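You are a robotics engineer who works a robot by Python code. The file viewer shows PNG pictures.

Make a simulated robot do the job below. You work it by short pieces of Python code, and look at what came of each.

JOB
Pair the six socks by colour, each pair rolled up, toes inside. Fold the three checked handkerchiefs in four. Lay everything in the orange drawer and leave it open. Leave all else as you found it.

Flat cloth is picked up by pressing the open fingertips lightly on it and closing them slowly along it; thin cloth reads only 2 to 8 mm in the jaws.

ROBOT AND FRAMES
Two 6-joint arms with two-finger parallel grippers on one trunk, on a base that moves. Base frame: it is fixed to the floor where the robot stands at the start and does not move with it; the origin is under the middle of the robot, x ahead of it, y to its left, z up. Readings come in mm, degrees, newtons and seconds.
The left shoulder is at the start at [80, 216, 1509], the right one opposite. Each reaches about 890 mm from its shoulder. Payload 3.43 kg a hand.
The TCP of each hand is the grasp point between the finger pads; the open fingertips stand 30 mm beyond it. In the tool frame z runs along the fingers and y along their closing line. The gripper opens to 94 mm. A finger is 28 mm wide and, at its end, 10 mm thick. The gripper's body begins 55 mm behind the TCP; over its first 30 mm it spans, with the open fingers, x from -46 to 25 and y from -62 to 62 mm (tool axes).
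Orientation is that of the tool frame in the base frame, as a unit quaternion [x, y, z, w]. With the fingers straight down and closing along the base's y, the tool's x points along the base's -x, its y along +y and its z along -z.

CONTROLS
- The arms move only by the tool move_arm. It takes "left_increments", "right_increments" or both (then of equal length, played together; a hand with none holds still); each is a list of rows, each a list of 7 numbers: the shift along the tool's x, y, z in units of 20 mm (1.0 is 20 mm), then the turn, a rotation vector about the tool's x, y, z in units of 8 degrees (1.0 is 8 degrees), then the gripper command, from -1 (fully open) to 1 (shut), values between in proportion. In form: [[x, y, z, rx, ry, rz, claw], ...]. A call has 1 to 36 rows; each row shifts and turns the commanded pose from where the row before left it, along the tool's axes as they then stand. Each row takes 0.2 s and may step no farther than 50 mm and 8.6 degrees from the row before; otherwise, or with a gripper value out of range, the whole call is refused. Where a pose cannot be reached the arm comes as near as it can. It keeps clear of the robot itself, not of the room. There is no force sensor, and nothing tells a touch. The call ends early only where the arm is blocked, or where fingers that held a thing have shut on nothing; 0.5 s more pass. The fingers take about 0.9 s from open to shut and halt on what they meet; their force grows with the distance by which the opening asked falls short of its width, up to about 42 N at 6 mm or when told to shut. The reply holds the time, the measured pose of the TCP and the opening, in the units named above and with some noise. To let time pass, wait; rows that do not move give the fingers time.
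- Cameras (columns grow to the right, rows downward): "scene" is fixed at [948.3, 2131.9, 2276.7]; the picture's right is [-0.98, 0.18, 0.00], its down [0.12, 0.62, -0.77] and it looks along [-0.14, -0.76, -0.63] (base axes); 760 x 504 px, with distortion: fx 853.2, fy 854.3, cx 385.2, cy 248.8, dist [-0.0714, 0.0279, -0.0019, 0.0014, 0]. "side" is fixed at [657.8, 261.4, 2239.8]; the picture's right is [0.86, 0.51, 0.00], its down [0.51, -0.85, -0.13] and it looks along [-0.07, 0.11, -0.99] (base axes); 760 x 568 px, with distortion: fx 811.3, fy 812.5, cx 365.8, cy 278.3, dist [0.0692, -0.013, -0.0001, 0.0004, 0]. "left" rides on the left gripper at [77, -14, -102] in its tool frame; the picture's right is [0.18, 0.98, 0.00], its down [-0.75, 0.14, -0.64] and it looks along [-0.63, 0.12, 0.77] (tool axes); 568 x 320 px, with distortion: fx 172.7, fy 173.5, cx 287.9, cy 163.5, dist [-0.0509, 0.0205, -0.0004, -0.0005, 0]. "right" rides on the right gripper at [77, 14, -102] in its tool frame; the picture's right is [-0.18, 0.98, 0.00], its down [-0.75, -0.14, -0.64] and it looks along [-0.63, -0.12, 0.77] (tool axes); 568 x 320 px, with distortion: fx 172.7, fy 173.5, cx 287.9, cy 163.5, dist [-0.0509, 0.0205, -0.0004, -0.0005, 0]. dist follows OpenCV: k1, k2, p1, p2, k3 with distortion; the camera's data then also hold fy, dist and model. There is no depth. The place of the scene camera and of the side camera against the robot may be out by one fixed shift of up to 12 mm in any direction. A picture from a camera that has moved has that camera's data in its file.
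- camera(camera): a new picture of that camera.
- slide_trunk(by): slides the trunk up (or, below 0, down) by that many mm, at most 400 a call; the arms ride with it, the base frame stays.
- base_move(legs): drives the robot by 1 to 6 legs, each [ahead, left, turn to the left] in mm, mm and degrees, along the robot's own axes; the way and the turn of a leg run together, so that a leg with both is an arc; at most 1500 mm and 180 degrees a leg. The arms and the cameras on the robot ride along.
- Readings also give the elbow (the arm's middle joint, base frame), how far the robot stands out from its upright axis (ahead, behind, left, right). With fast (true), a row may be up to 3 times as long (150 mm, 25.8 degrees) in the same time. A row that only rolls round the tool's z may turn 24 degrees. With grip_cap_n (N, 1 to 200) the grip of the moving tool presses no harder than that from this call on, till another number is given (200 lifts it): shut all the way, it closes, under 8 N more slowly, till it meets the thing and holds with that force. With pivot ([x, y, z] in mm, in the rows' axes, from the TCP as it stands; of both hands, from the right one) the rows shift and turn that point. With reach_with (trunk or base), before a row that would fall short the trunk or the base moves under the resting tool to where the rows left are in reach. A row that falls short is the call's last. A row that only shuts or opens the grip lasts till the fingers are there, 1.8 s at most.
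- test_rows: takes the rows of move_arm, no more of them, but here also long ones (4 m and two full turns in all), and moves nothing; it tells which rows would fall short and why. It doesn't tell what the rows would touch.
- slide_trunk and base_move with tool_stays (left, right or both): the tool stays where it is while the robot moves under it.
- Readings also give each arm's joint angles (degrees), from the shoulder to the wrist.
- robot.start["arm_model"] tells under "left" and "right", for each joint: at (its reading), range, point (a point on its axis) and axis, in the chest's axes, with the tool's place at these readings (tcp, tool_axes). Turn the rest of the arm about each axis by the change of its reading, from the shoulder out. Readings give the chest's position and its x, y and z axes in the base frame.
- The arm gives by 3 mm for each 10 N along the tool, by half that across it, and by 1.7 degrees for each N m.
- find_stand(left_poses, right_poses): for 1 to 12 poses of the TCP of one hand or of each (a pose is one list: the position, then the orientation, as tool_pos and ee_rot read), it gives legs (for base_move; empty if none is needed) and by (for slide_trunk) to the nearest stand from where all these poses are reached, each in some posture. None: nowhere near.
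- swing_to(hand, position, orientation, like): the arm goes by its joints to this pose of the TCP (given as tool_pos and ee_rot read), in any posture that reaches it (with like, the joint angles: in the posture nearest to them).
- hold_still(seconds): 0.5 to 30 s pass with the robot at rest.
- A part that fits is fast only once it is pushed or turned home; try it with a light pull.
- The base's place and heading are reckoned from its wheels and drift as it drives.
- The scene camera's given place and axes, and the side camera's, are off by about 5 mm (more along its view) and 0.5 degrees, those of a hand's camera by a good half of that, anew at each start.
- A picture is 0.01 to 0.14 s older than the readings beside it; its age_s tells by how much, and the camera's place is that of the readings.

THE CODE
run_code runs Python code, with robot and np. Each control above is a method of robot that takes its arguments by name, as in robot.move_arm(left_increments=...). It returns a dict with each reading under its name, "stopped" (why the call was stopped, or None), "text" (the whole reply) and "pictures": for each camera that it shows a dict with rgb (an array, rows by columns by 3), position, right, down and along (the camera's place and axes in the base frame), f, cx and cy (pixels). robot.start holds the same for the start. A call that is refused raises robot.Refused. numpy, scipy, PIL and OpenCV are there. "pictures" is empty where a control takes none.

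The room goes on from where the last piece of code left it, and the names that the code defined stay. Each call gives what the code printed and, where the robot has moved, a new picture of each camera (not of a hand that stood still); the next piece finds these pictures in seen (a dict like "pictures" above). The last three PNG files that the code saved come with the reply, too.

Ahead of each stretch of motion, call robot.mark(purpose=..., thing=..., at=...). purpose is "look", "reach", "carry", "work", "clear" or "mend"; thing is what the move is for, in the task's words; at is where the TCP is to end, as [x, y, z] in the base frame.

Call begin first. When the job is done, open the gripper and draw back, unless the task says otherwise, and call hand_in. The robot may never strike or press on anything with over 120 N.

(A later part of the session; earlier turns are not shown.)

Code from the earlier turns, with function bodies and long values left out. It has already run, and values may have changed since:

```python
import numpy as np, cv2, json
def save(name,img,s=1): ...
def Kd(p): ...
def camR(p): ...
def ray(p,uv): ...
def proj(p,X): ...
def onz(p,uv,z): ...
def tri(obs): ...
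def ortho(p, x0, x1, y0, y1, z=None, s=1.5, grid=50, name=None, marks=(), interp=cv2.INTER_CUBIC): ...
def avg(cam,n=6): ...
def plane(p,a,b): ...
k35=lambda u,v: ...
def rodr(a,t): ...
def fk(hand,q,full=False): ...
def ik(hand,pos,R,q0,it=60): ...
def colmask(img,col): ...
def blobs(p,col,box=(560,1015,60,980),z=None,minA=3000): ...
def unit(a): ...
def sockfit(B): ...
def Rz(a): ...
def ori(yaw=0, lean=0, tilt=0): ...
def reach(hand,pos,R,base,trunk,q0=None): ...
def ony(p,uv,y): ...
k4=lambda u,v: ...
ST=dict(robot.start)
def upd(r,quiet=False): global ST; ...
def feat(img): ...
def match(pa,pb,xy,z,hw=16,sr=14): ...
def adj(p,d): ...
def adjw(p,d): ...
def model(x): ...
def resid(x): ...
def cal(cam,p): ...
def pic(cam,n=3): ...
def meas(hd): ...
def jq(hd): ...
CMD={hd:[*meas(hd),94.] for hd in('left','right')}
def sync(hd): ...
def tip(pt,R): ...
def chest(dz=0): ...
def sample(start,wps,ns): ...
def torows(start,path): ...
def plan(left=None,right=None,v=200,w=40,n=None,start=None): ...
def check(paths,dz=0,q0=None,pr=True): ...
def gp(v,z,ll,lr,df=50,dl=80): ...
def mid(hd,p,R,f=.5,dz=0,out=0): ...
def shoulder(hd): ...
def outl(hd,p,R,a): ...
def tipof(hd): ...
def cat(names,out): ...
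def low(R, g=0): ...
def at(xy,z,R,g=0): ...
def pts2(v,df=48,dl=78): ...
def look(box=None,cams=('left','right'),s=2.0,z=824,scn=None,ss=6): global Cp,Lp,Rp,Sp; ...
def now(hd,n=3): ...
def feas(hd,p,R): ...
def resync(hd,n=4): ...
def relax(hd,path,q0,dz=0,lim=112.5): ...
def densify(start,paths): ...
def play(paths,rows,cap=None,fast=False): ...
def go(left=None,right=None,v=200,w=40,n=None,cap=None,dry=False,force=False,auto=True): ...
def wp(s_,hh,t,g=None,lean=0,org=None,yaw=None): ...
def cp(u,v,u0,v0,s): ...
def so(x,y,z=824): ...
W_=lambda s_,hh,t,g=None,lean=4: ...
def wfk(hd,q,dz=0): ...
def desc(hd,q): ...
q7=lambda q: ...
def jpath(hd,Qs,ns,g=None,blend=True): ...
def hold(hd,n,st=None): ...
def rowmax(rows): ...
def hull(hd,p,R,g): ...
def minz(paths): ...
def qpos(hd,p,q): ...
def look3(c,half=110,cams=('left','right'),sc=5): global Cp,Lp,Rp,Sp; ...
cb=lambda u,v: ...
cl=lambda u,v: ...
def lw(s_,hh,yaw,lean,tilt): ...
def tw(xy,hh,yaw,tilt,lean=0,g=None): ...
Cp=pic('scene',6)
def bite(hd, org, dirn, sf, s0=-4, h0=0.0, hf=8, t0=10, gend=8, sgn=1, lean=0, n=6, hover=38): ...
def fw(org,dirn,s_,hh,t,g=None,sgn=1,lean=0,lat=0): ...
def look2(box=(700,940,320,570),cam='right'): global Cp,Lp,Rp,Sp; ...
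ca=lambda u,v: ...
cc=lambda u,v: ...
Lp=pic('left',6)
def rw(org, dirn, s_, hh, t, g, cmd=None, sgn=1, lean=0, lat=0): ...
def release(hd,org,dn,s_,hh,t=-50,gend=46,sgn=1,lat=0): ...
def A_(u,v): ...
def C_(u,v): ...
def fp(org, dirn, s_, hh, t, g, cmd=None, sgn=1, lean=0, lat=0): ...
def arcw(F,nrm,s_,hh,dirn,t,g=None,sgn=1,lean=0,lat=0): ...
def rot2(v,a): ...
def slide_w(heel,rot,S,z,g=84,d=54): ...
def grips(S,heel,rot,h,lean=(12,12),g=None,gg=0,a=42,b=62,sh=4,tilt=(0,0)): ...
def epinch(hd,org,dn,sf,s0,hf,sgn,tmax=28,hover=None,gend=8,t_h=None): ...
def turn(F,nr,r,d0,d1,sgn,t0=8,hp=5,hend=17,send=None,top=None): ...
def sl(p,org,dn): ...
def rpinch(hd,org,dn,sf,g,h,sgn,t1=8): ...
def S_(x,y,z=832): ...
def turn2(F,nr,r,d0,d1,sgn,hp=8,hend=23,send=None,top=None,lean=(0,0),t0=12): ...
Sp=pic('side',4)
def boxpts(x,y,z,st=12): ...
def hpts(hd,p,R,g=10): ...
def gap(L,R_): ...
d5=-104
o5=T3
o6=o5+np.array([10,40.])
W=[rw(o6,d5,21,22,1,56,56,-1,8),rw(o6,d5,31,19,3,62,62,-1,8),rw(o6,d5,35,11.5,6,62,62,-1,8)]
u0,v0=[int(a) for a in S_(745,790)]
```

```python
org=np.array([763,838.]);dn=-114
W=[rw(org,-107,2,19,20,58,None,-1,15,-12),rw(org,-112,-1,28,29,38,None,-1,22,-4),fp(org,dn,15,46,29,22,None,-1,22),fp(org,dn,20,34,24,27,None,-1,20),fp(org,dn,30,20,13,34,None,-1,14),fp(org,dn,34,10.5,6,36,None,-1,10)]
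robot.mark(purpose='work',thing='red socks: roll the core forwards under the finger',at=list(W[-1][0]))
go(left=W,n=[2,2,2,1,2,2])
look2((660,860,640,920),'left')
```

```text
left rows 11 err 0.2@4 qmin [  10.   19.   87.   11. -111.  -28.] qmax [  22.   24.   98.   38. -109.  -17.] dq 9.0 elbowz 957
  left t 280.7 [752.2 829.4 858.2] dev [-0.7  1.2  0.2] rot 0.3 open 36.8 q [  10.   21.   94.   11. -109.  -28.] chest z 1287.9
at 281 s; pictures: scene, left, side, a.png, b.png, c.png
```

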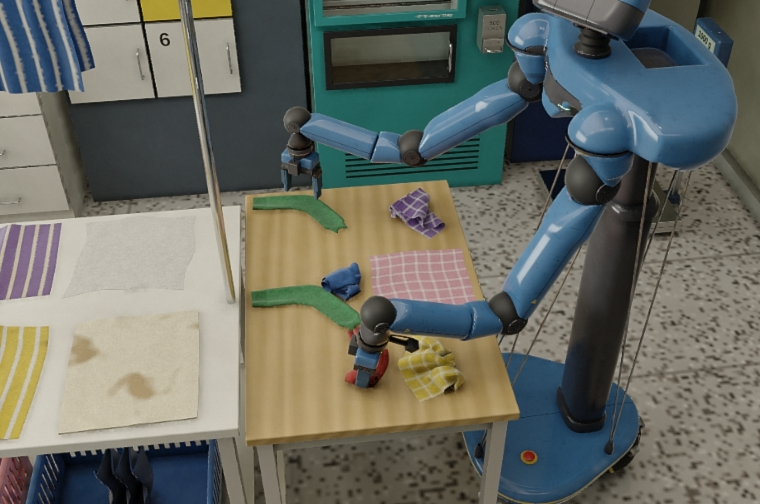

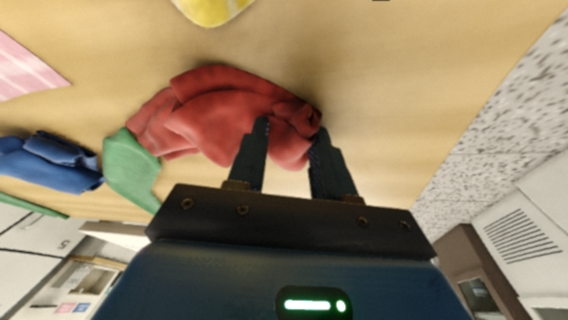

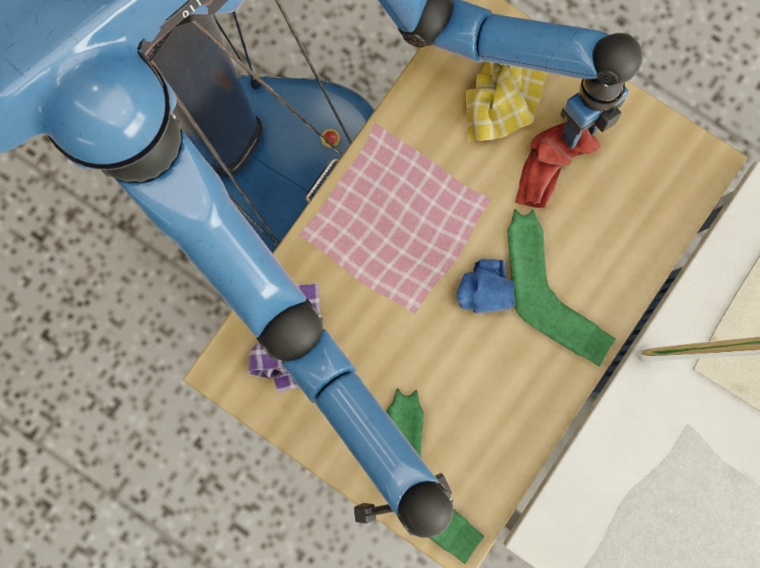

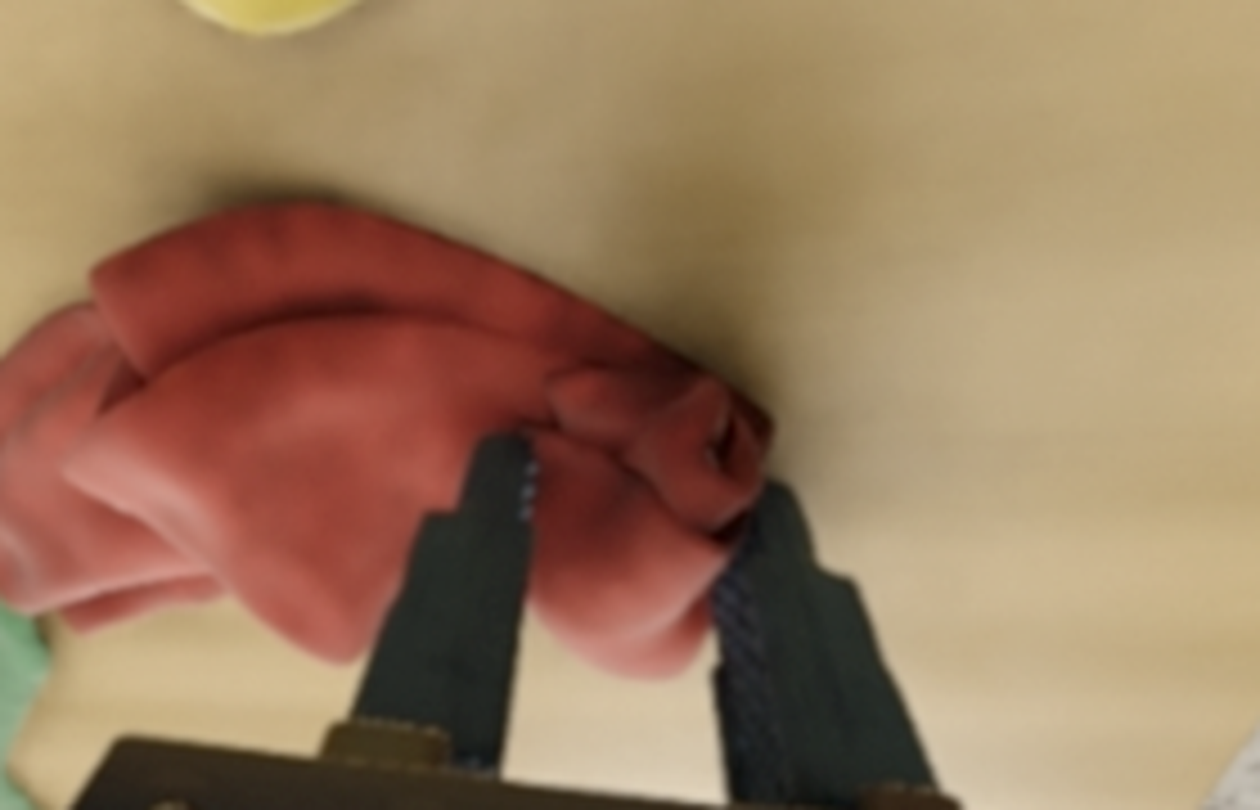

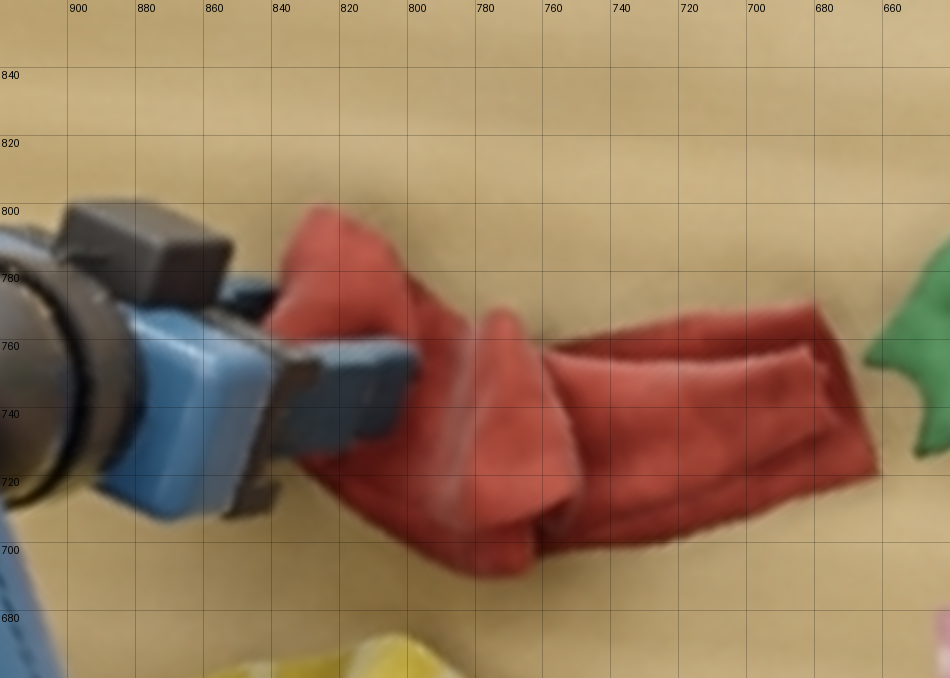

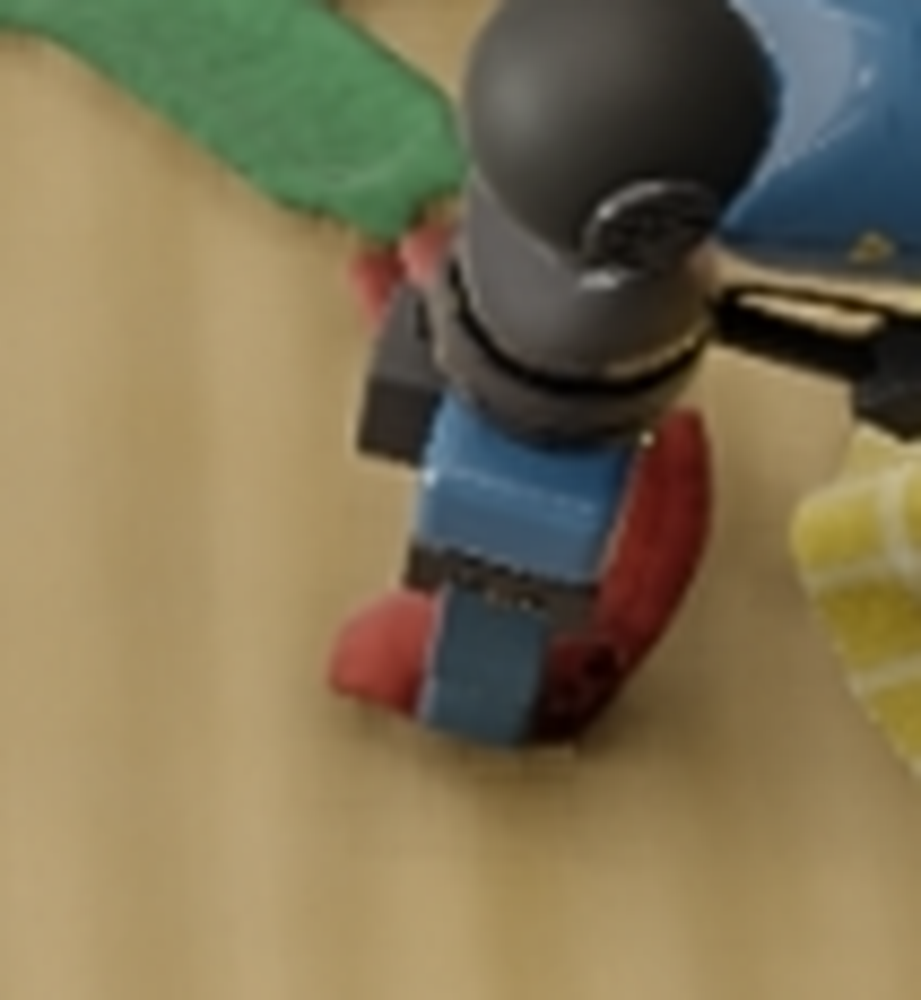

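```python
Cc=org+unit(dn)*16
robot.mark(purpose='mend',thing='red socks: take the core and straighten the legs',at=[770,912,885])
go(left=[fw(Cc,dn,0,10,3,22,-1,10),fw(Cc,dn,0,11,0,4,-1,10),fw(Cc,dn,0,13,-3,0,-1,10)],n=[1,1,1])
print(ST['left_opening'])
if ST['left_opening']>5:
    W=[fw((758,832),-115,0,48,0,0,-1,14),fw((762,865),-118,0,84,0,0,-1,18),fw((770,900),-122,0,66,0,0,-1,14),fw((775,912),-124,0,38,-4,0,-1,8)]
    go(left=W,n=[2,3,3,2])
look2((660,860,640,960),'left')
```

```text
left rows 3 err 0.0@0 qmin [   6.   18.   95.    2. -108.  -28.] qmax [   9.   20.   98.    8. -106.  -28.] dq 3.0 elbowz 955
  left t 281.7 [750.4 824.2 863.3] dev [-0.7  0.1  0.8] rot 0.2 open 7.5 q [   6.   18.   99.    2. -107.  -28.] chest z 1287.9
7.5
left extra lean max 1.5 end 0.0
left rows 10 err 0.0@1 qmin [   8.   19.   92.    4. -112.  -48.] qmax [  18.   26.  106.   13. -108.  -29.] dq 4.0 elbowz 956
  left t 284.4 [768.5 913.7 887.3] dev [-1.9  1.1 -0.3] rot 0.2 open 7.3 q [  16.   25.   92.    4. -109.  -48.] chest z 1287.9
at 284 s; pictures: scene, left, side, a.png, b.png, c.png
```

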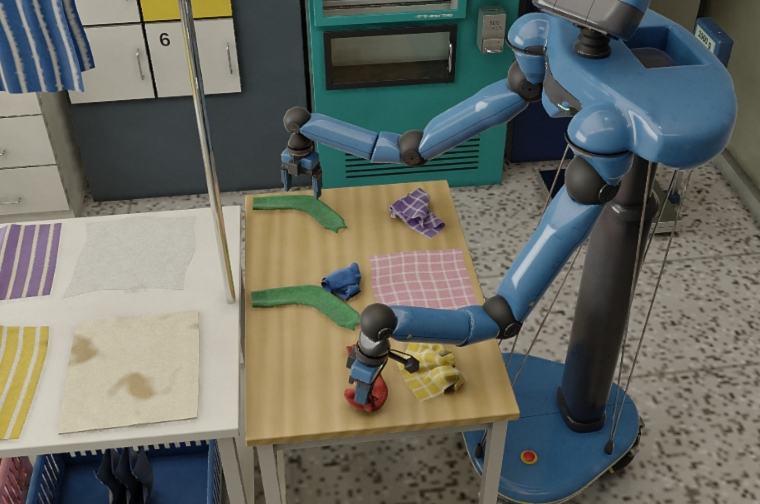

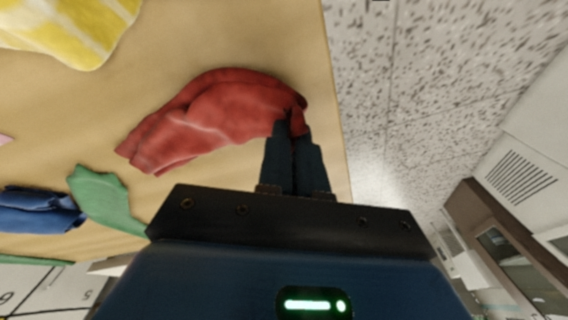

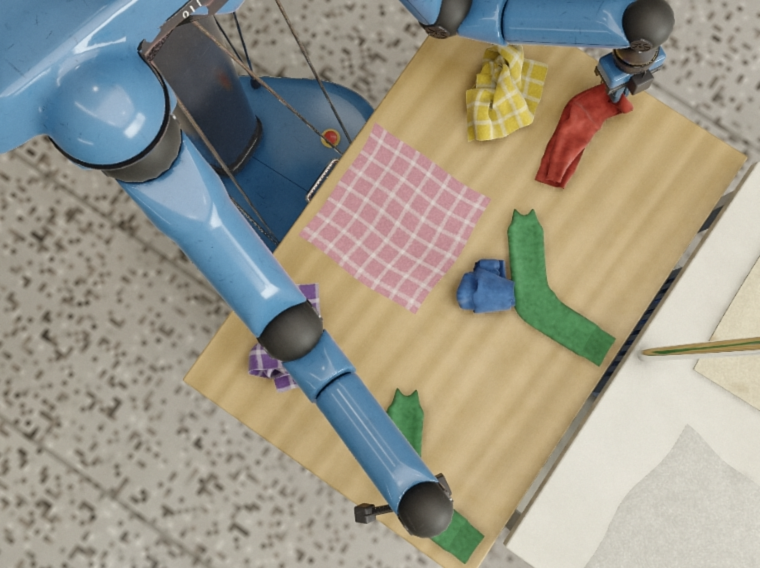

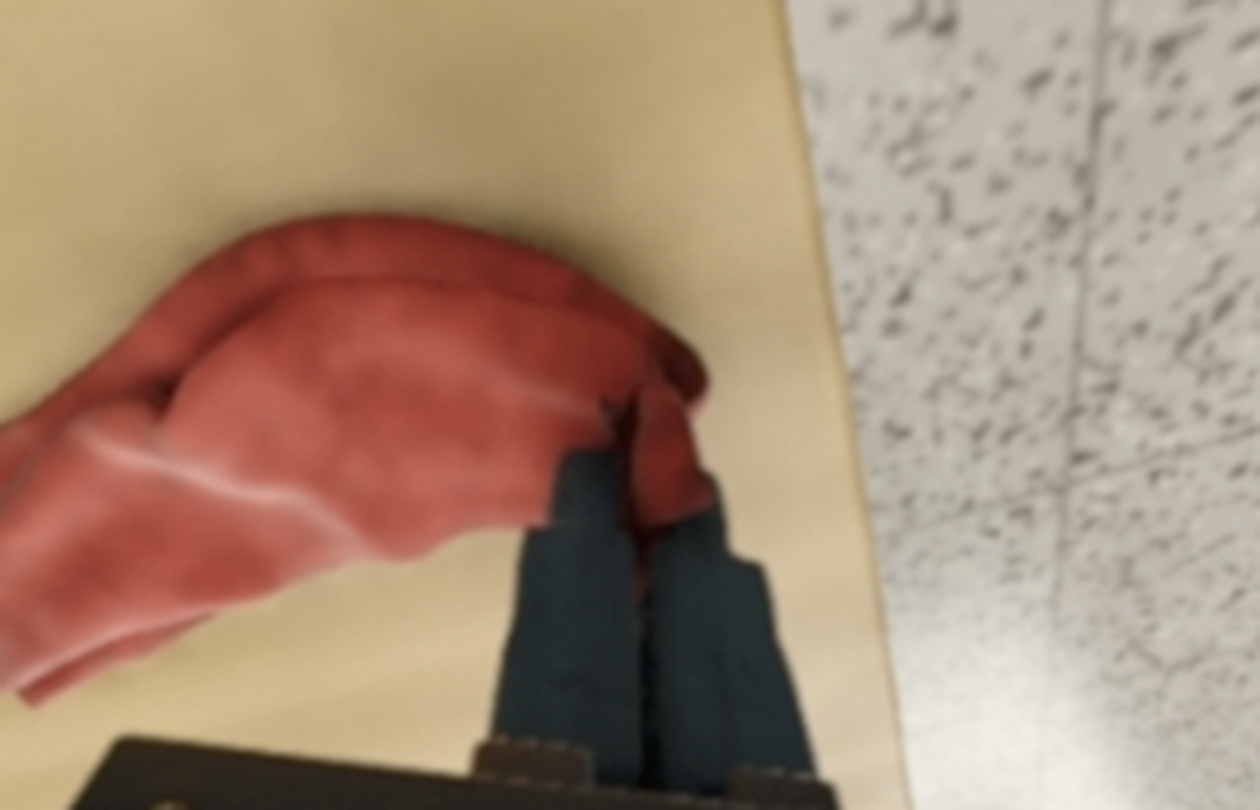

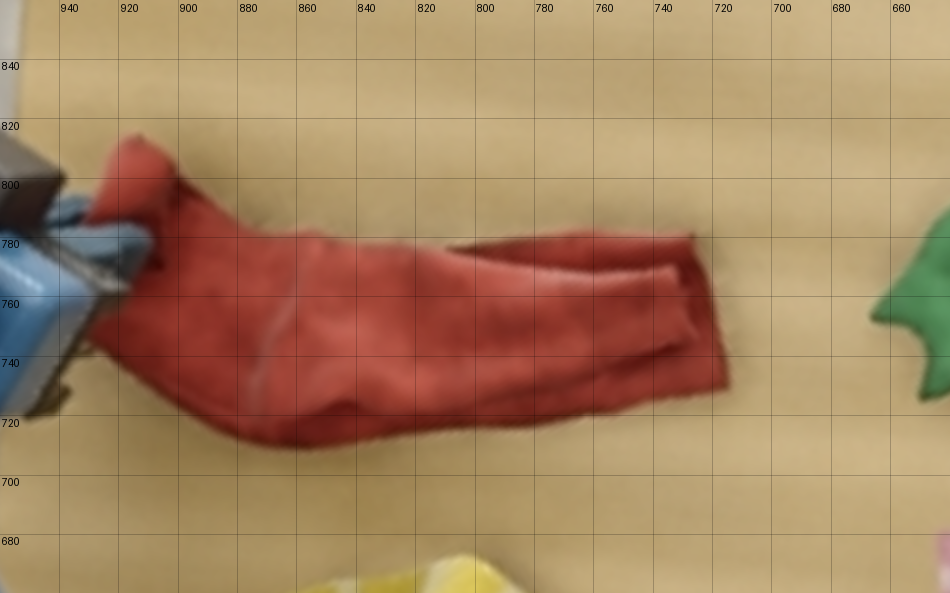

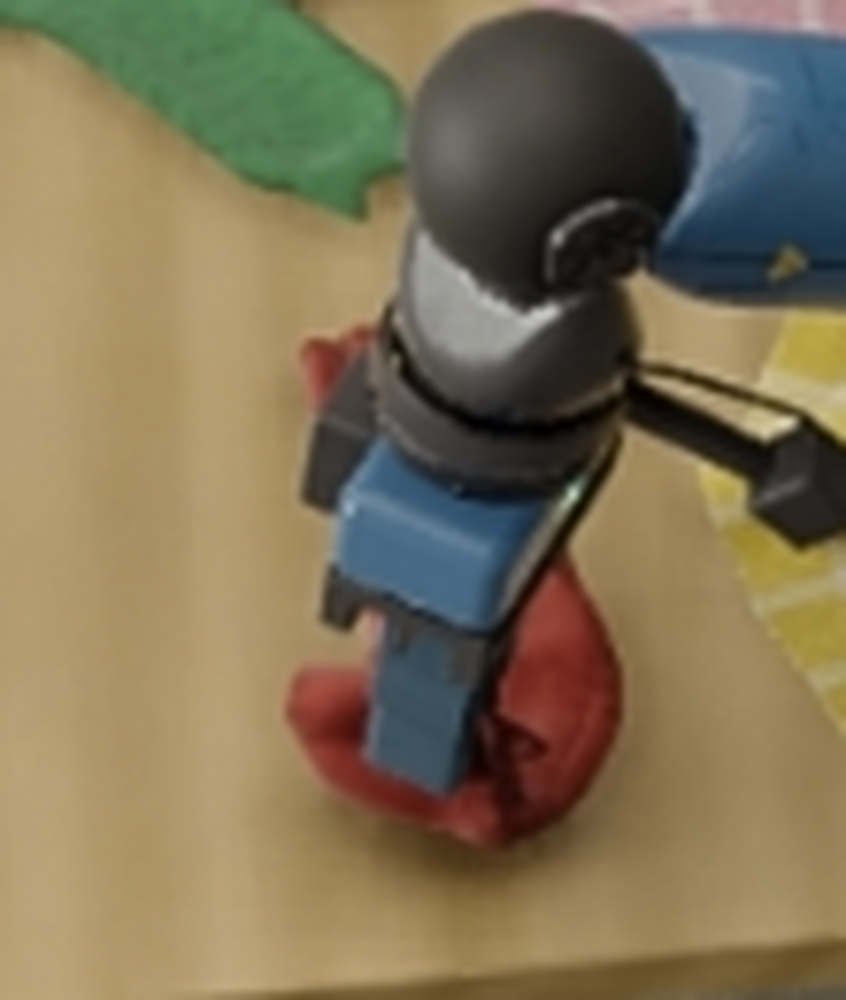

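```python
look2((660,900,660,1000),'left')
print(meas('left') if callable(meas) else meas)
```

```text
(array([768.5, 913.7, 887.3]), array([[-0.8,  0.6,  0.2],
       [ 0.6,  0.8, -0. ],
       [-0.1,  0.1, -1. ]]))
at 284 s; pictures: a.png, b.png, c.png
```

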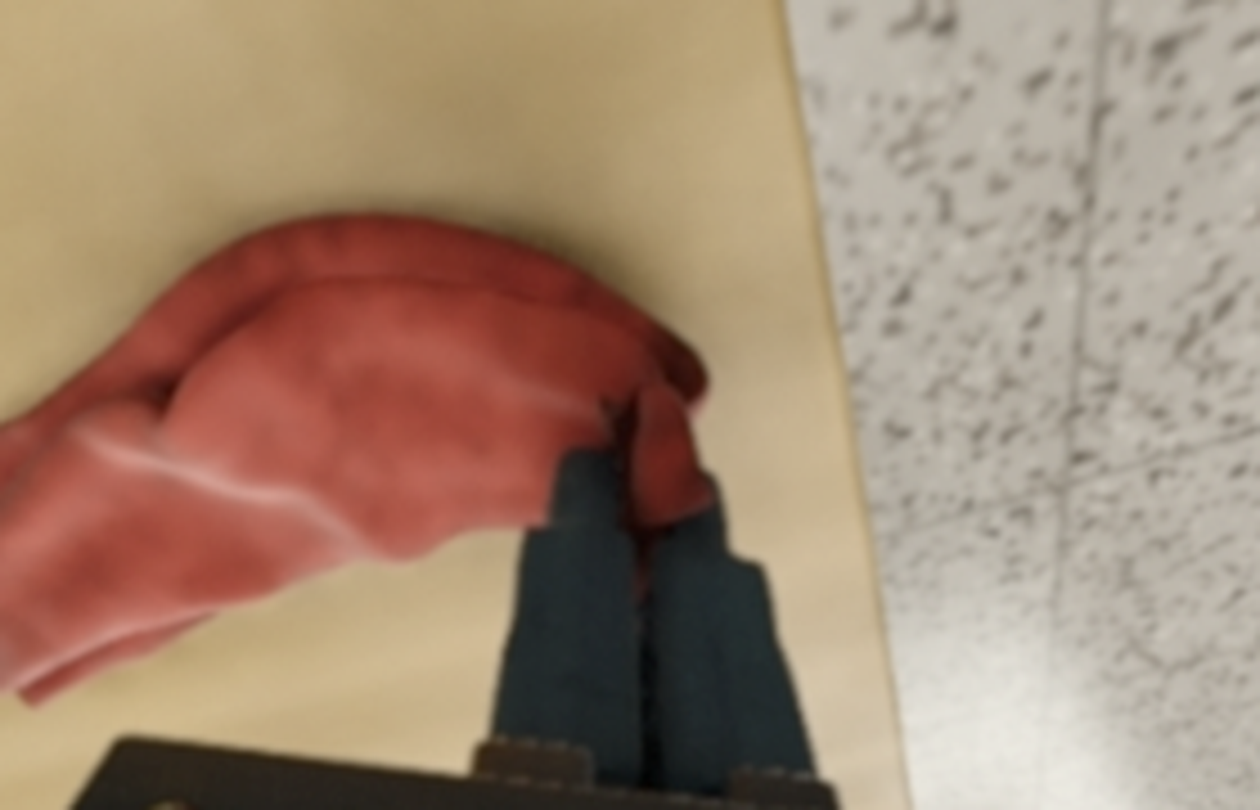

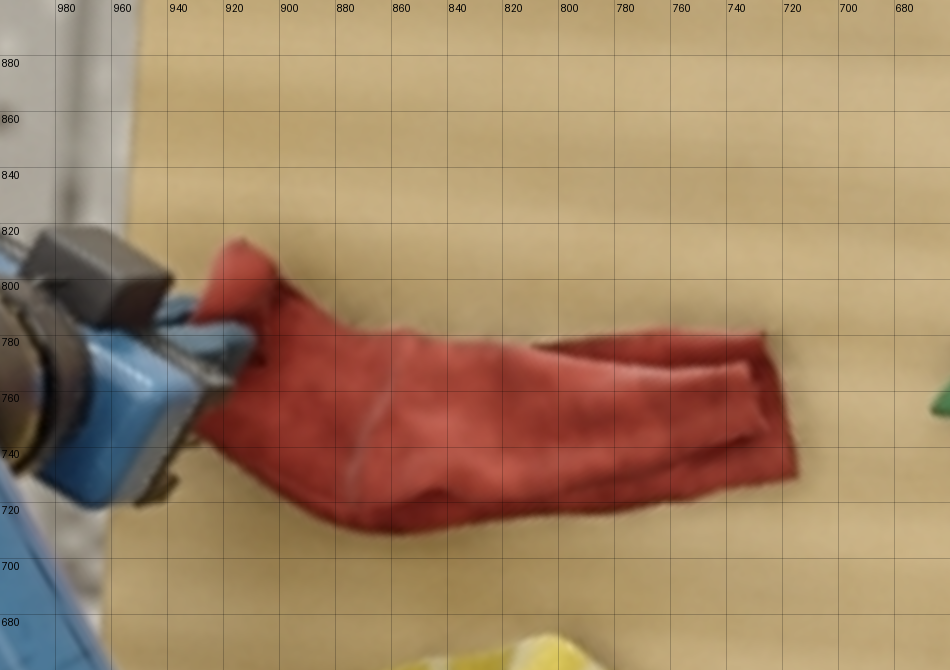

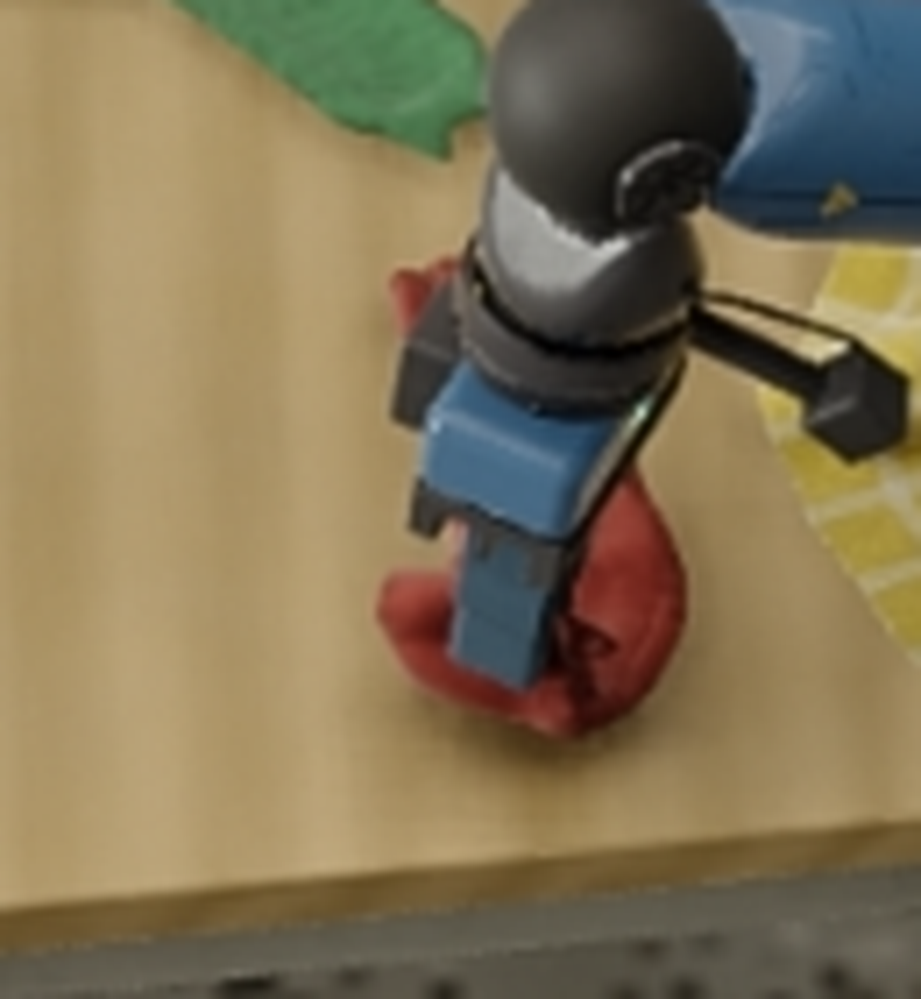

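```python
robot.mark(purpose='work',thing='red pair of socks',at=[765,845,860])
W=[fw((765,897),-121,0,36,-20,None,-1,8),fw((760,878),-115,0,32,-40,None,-1,6),fw((757,866),-110,0,23,-54,None,-1,5)]
go(left=W,n=[3,3,3])
look2((660,900,660,1000),'left')
```

```text
left rows 9 err 0.0@5 qmin [ -12.   10.   94.  -52. -106.  -47.] qmax [ 14.  23. 104.  -1. -88. -16.] dq 8.0 elbowz 938
  left t 286.5 [745.2 844.2 860.8] dev [-1.1  0.   0.2] rot 0.2 open 7.2 q [-12.  10.  95. -52. -88. -16.] chest z 1287.9
at 287 s; pictures: scene, left, side, a.png, b.png, c.png
```

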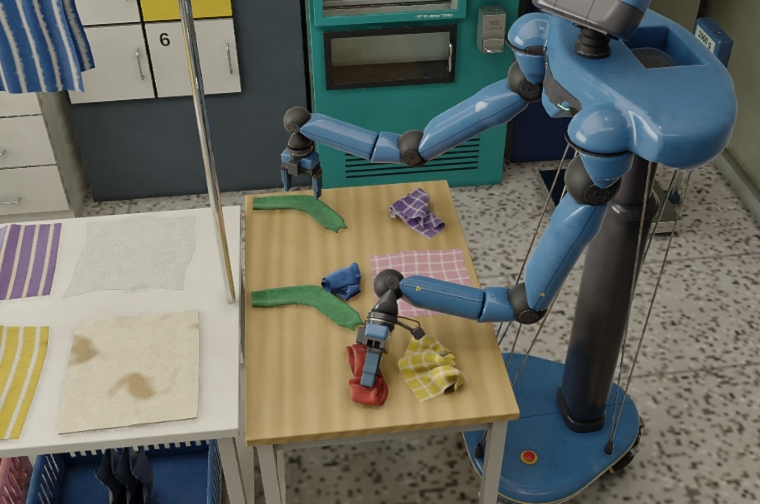

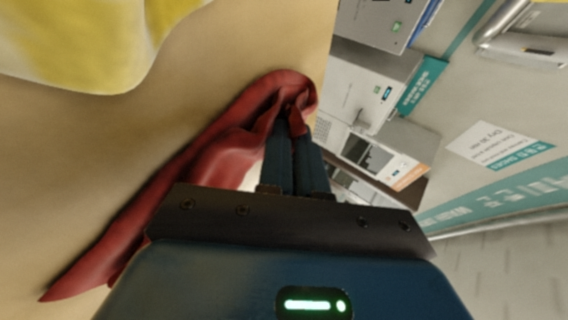

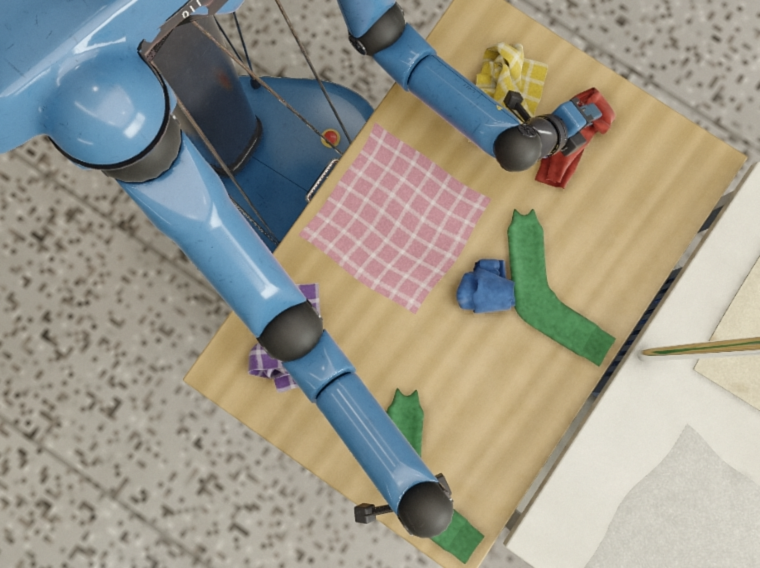

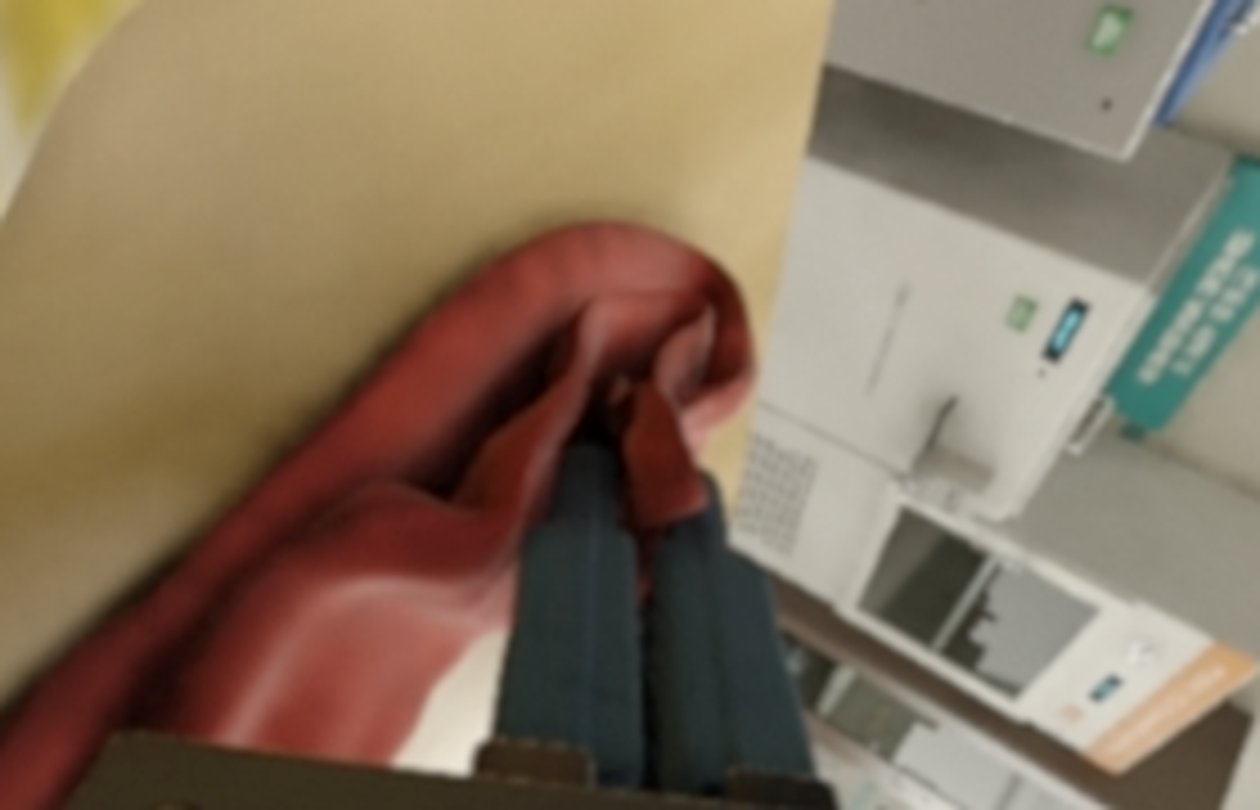

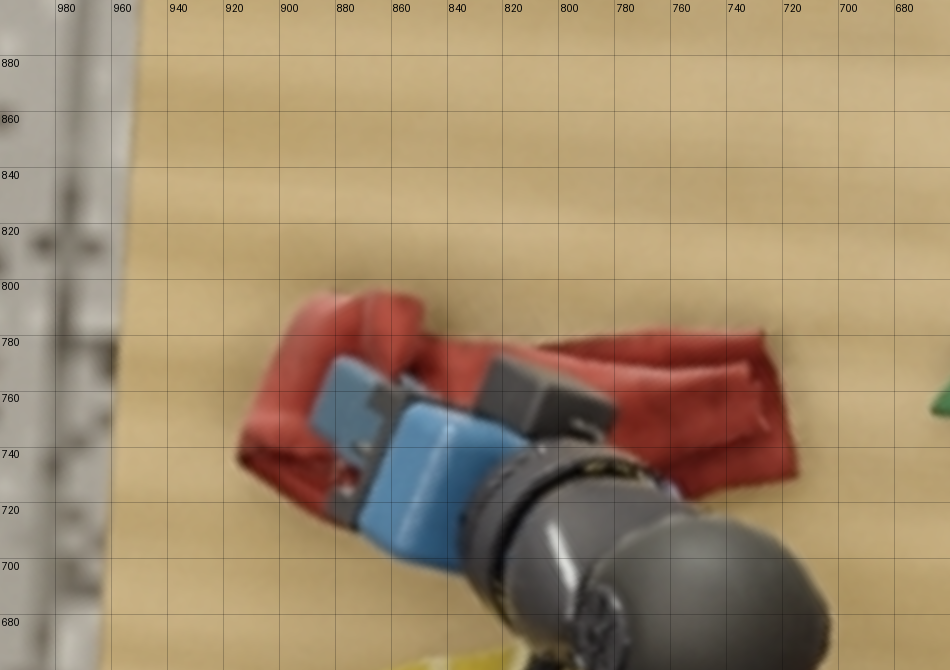

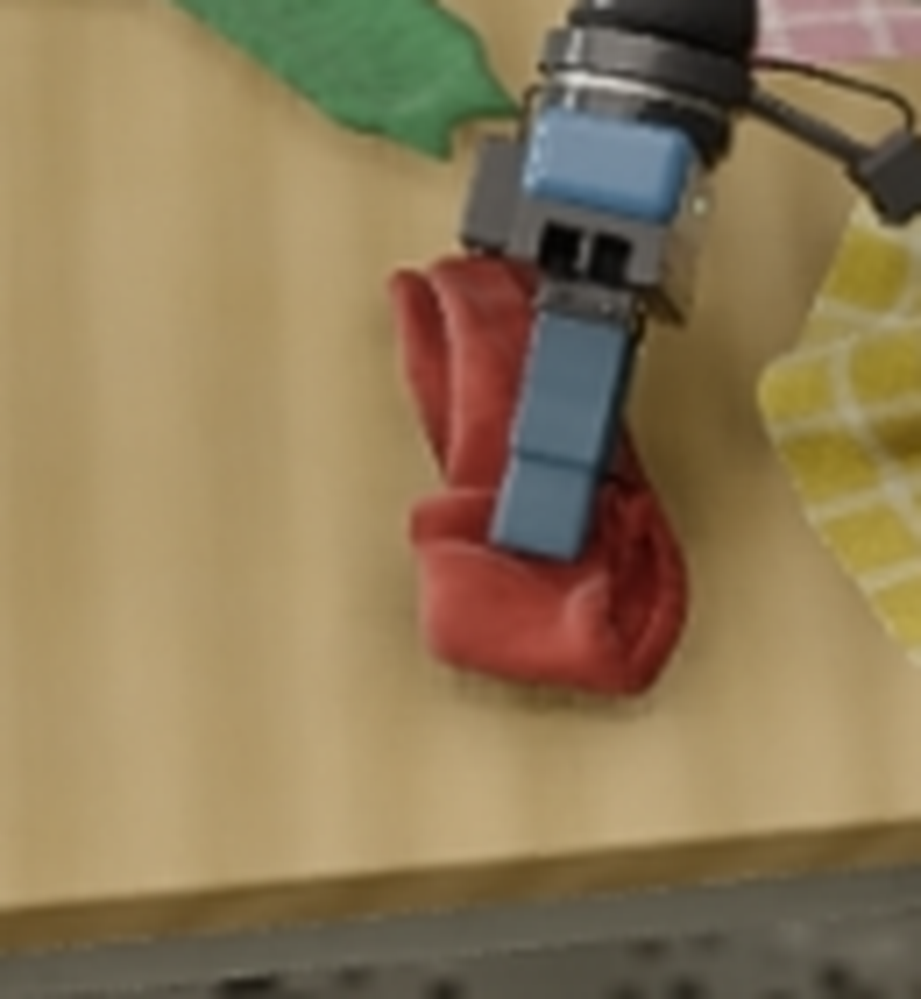

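```python
p,R=CMD['left'][:2];tc=p+30*R[:,2];re=tc+R[:,1]*3.6;print(tc,re)
O=re[:2].copy();dn=-110
robot.mark(purpose='clear',thing='red pair of socks',at=[748,842,880])
W=[rw(O,dn,1,26,-44,12,14,-1,4),rw(O,dn,2,25.5,-25,24,27,-1,3),rw(O,dn,3,25,-7,38,42,-1,2),rw(O,dn,4,25,5,54,None,-1,0)]
go(left=W,n=[2,2,2,2])
look2((660,900,660,1000),'left')
```

```text
[757. 866. 843.] [757.7 868.  845.9]
left extra lean max 9.0 end 9.0
left rows 10 err 0.0@2 qmin [ -11.   11.   96.  -47. -112.  -27.] qmax [  9.  21.  99.   5. -91. -18.] dq 6.0 elbowz 940
  left t 288.9 [742.1 841.8 877.4] dev [-1.3  0.9  0.4] rot 0.2 open 54.1 q [   9.   20.   99.    5. -112.  -26.] chest z 1287.9
at 289 s; pictures: scene, left, side, a.png, b.png, c.png
```

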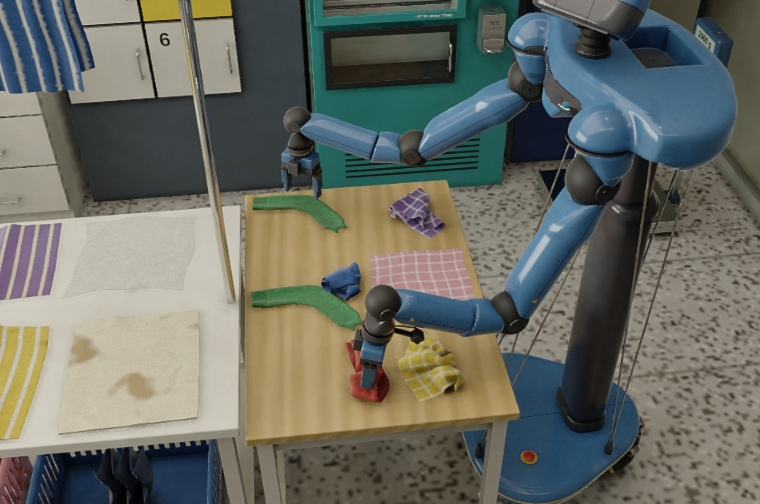

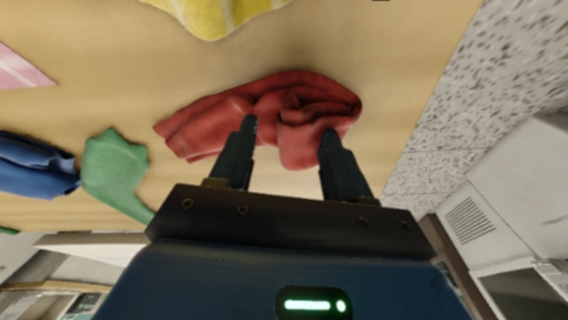

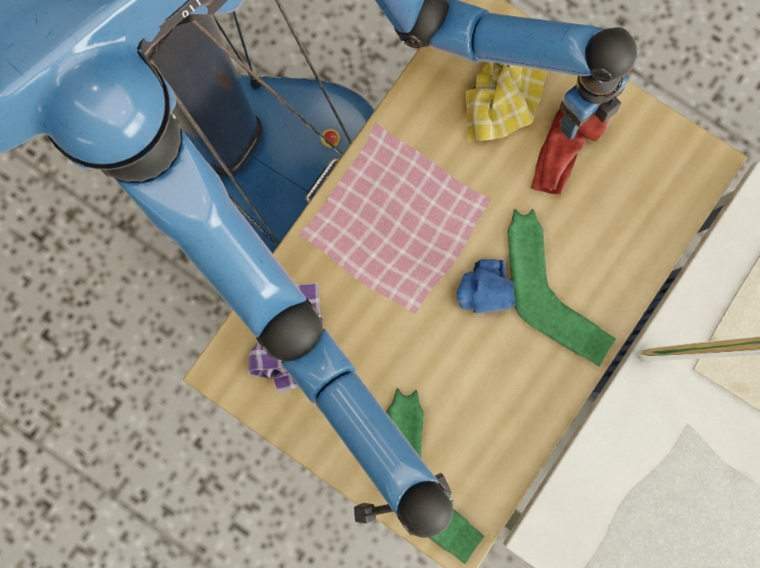

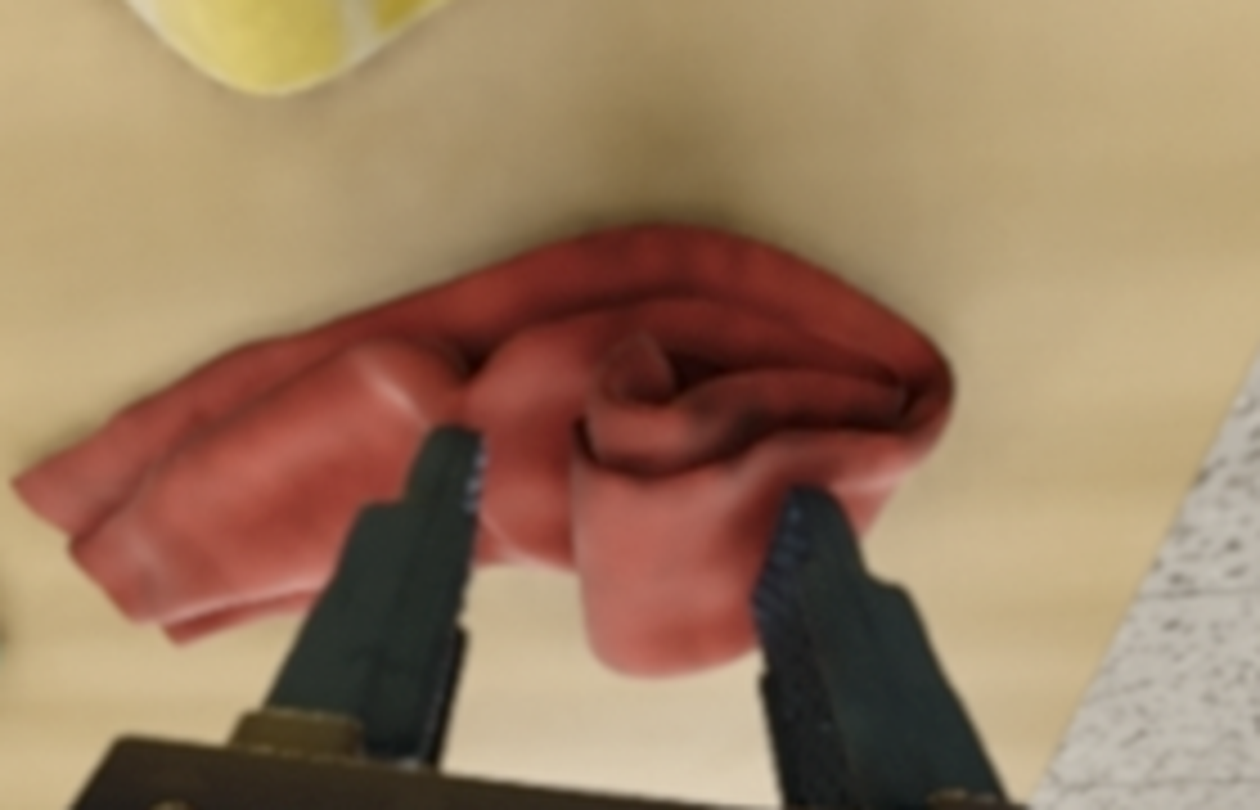

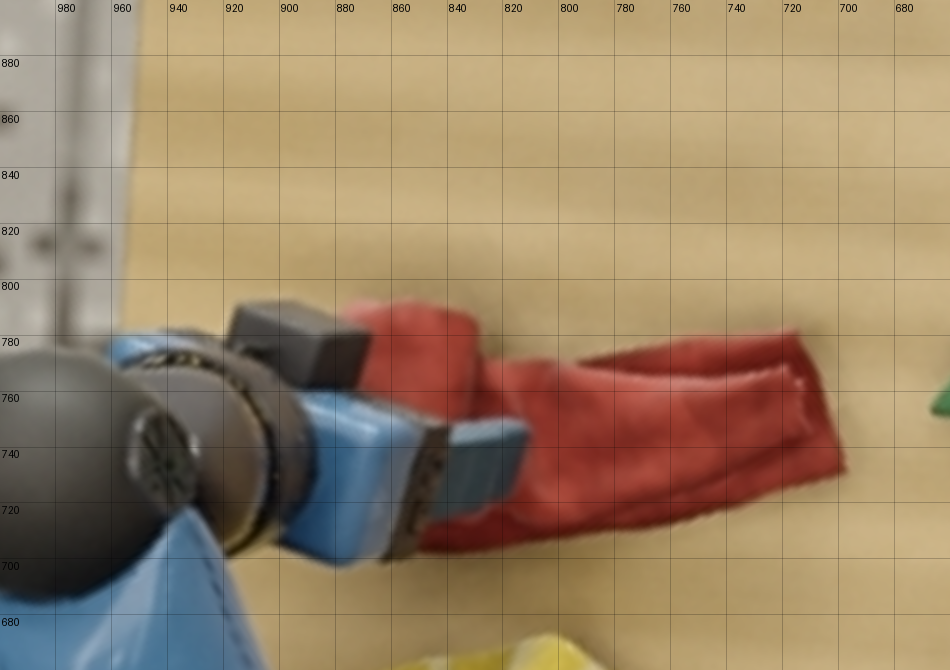

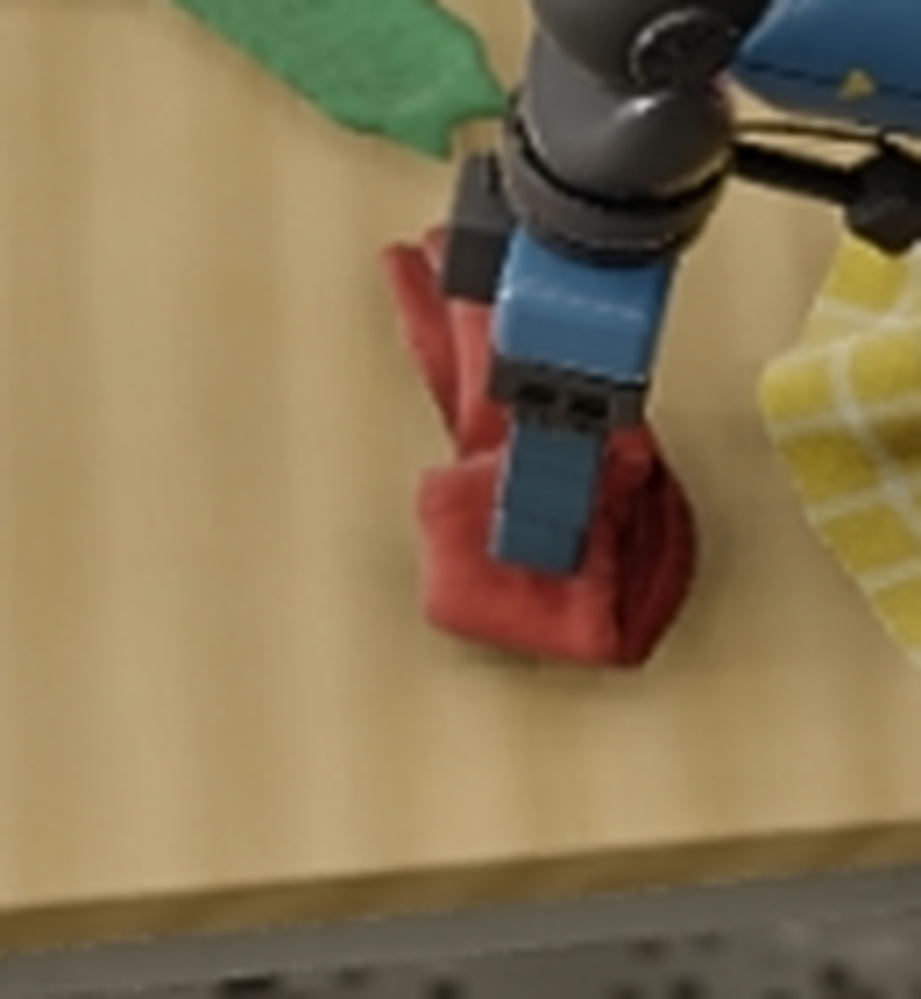

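```python
for uv in [(428,612),(520,648),(620,660),(648,662)]:
    print(uv,[onz(Cp,C_(*uv),z).round(1) for z in (824,830)])
for uv in [(420,470),(500,452)]:
    print(uv,[onz(Cp,C_(*uv),z).round(1) for z in (845,855)])
for uv in [(955,385),(572,440),(580,600),(600,370),(650,225),(15,485),(180,645)]:
    print(uv,[onz(Lp,A_(*uv),z).round(1) for z in (823,830,845,855)])
```

```text
(428, 612) [array([791.2, 867.2, 824. ]), array([791.9, 872.4, 830. ])]
(520, 648) [array([765.2, 887.1, 824. ]), array([766. , 892.2, 830. ])]
(620, 660) [array([735.4, 897.7, 824. ]), array([736.2, 902.7, 830. ])]
(648, 662) [array([726.9, 900.1, 824. ]), array([727.8, 905.1, 830. ])]
(420, 470) [array([786.8, 826.5, 845. ]), array([787.9, 835.6, 855. ])]
(500, 452) [array([760.6, 823.7, 845. ]), array([761.9, 832.7, 855. ])]
(955, 385) [array([741.3, 905.7, 823. ]), array([737.1, 903.4, 830. ]), array([728. , 898.5, 845. ]), array([721.9, 895.3, 855. ])]
(572, 440) [array([742.7, 828.3, 823. ]), array([738.4, 829.8, 830. ]), array([729.1, 833.1, 845. ]), array([723. , 835.3, 855. ])]
(580, 600) [array([788.8, 820.1, 823. ]), array([782.2, 822. , 830. ]), array([768.1, 826.2, 845. ]), array([758.6, 829. , 855. ])]
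(600, 370) [array([728.1, 837.1, 823. ]), array([724.5, 838.3, 830. ]), array([716.8, 840.6, 845. ]), array([711.6, 842.2, 855. ])]
(650, 225) [array([703.2, 850.7, 823. ]), array([700.8, 851.2, 830. ]), array([695.7, 852.1, 845. ]), array([692.3, 852.8, 855. ])]
(15, 485) [array([734.1, 696.6, 823. ]), array([730.2, 704.7, 830. ]), array([721.8, 721.9, 845. ]), array([716.3, 733.4, 855. ])]
(180, 645) [array([790.4, 703.6, 823. ]), array([783.8, 711.3, 830. ]), array([769.4, 727.9, 845. ]), array([759.9, 738.9, 855. ])]
at 289 s; pictures: none, as the robot has not moved
```

```python
robot.mark(purpose='reach',thing='red pair of socks',at=[752,858,892])
O=np.array([760,887.]);dn=-112
W=[rw(O,dn,23,37,7,50,None,-1,9),rw(O,dn,14,42,9,42,None,-1,9)]
go(left=W,n=[2,1])
look2((660,900,660,1000),'left')
```

```text
left extra lean max 6.0 end 6.0
left rows 3 err 0.0@1 qmin [  11.   19.  100.    9. -112.  -29.] qmax [  15.   20.  102.   14. -112.  -27.] dq 4.0 elbowz 957
  left t 289.9 [740.9 861.7 893.7] dev [-0.4  1.3 -0.5] rot 0.2 open 42.1 q [  15.   20.  101.   14. -112.  -30.] chest z 1287.9
at 290 s; pictures: scene, left, side, a.png, b.png, c.png
```

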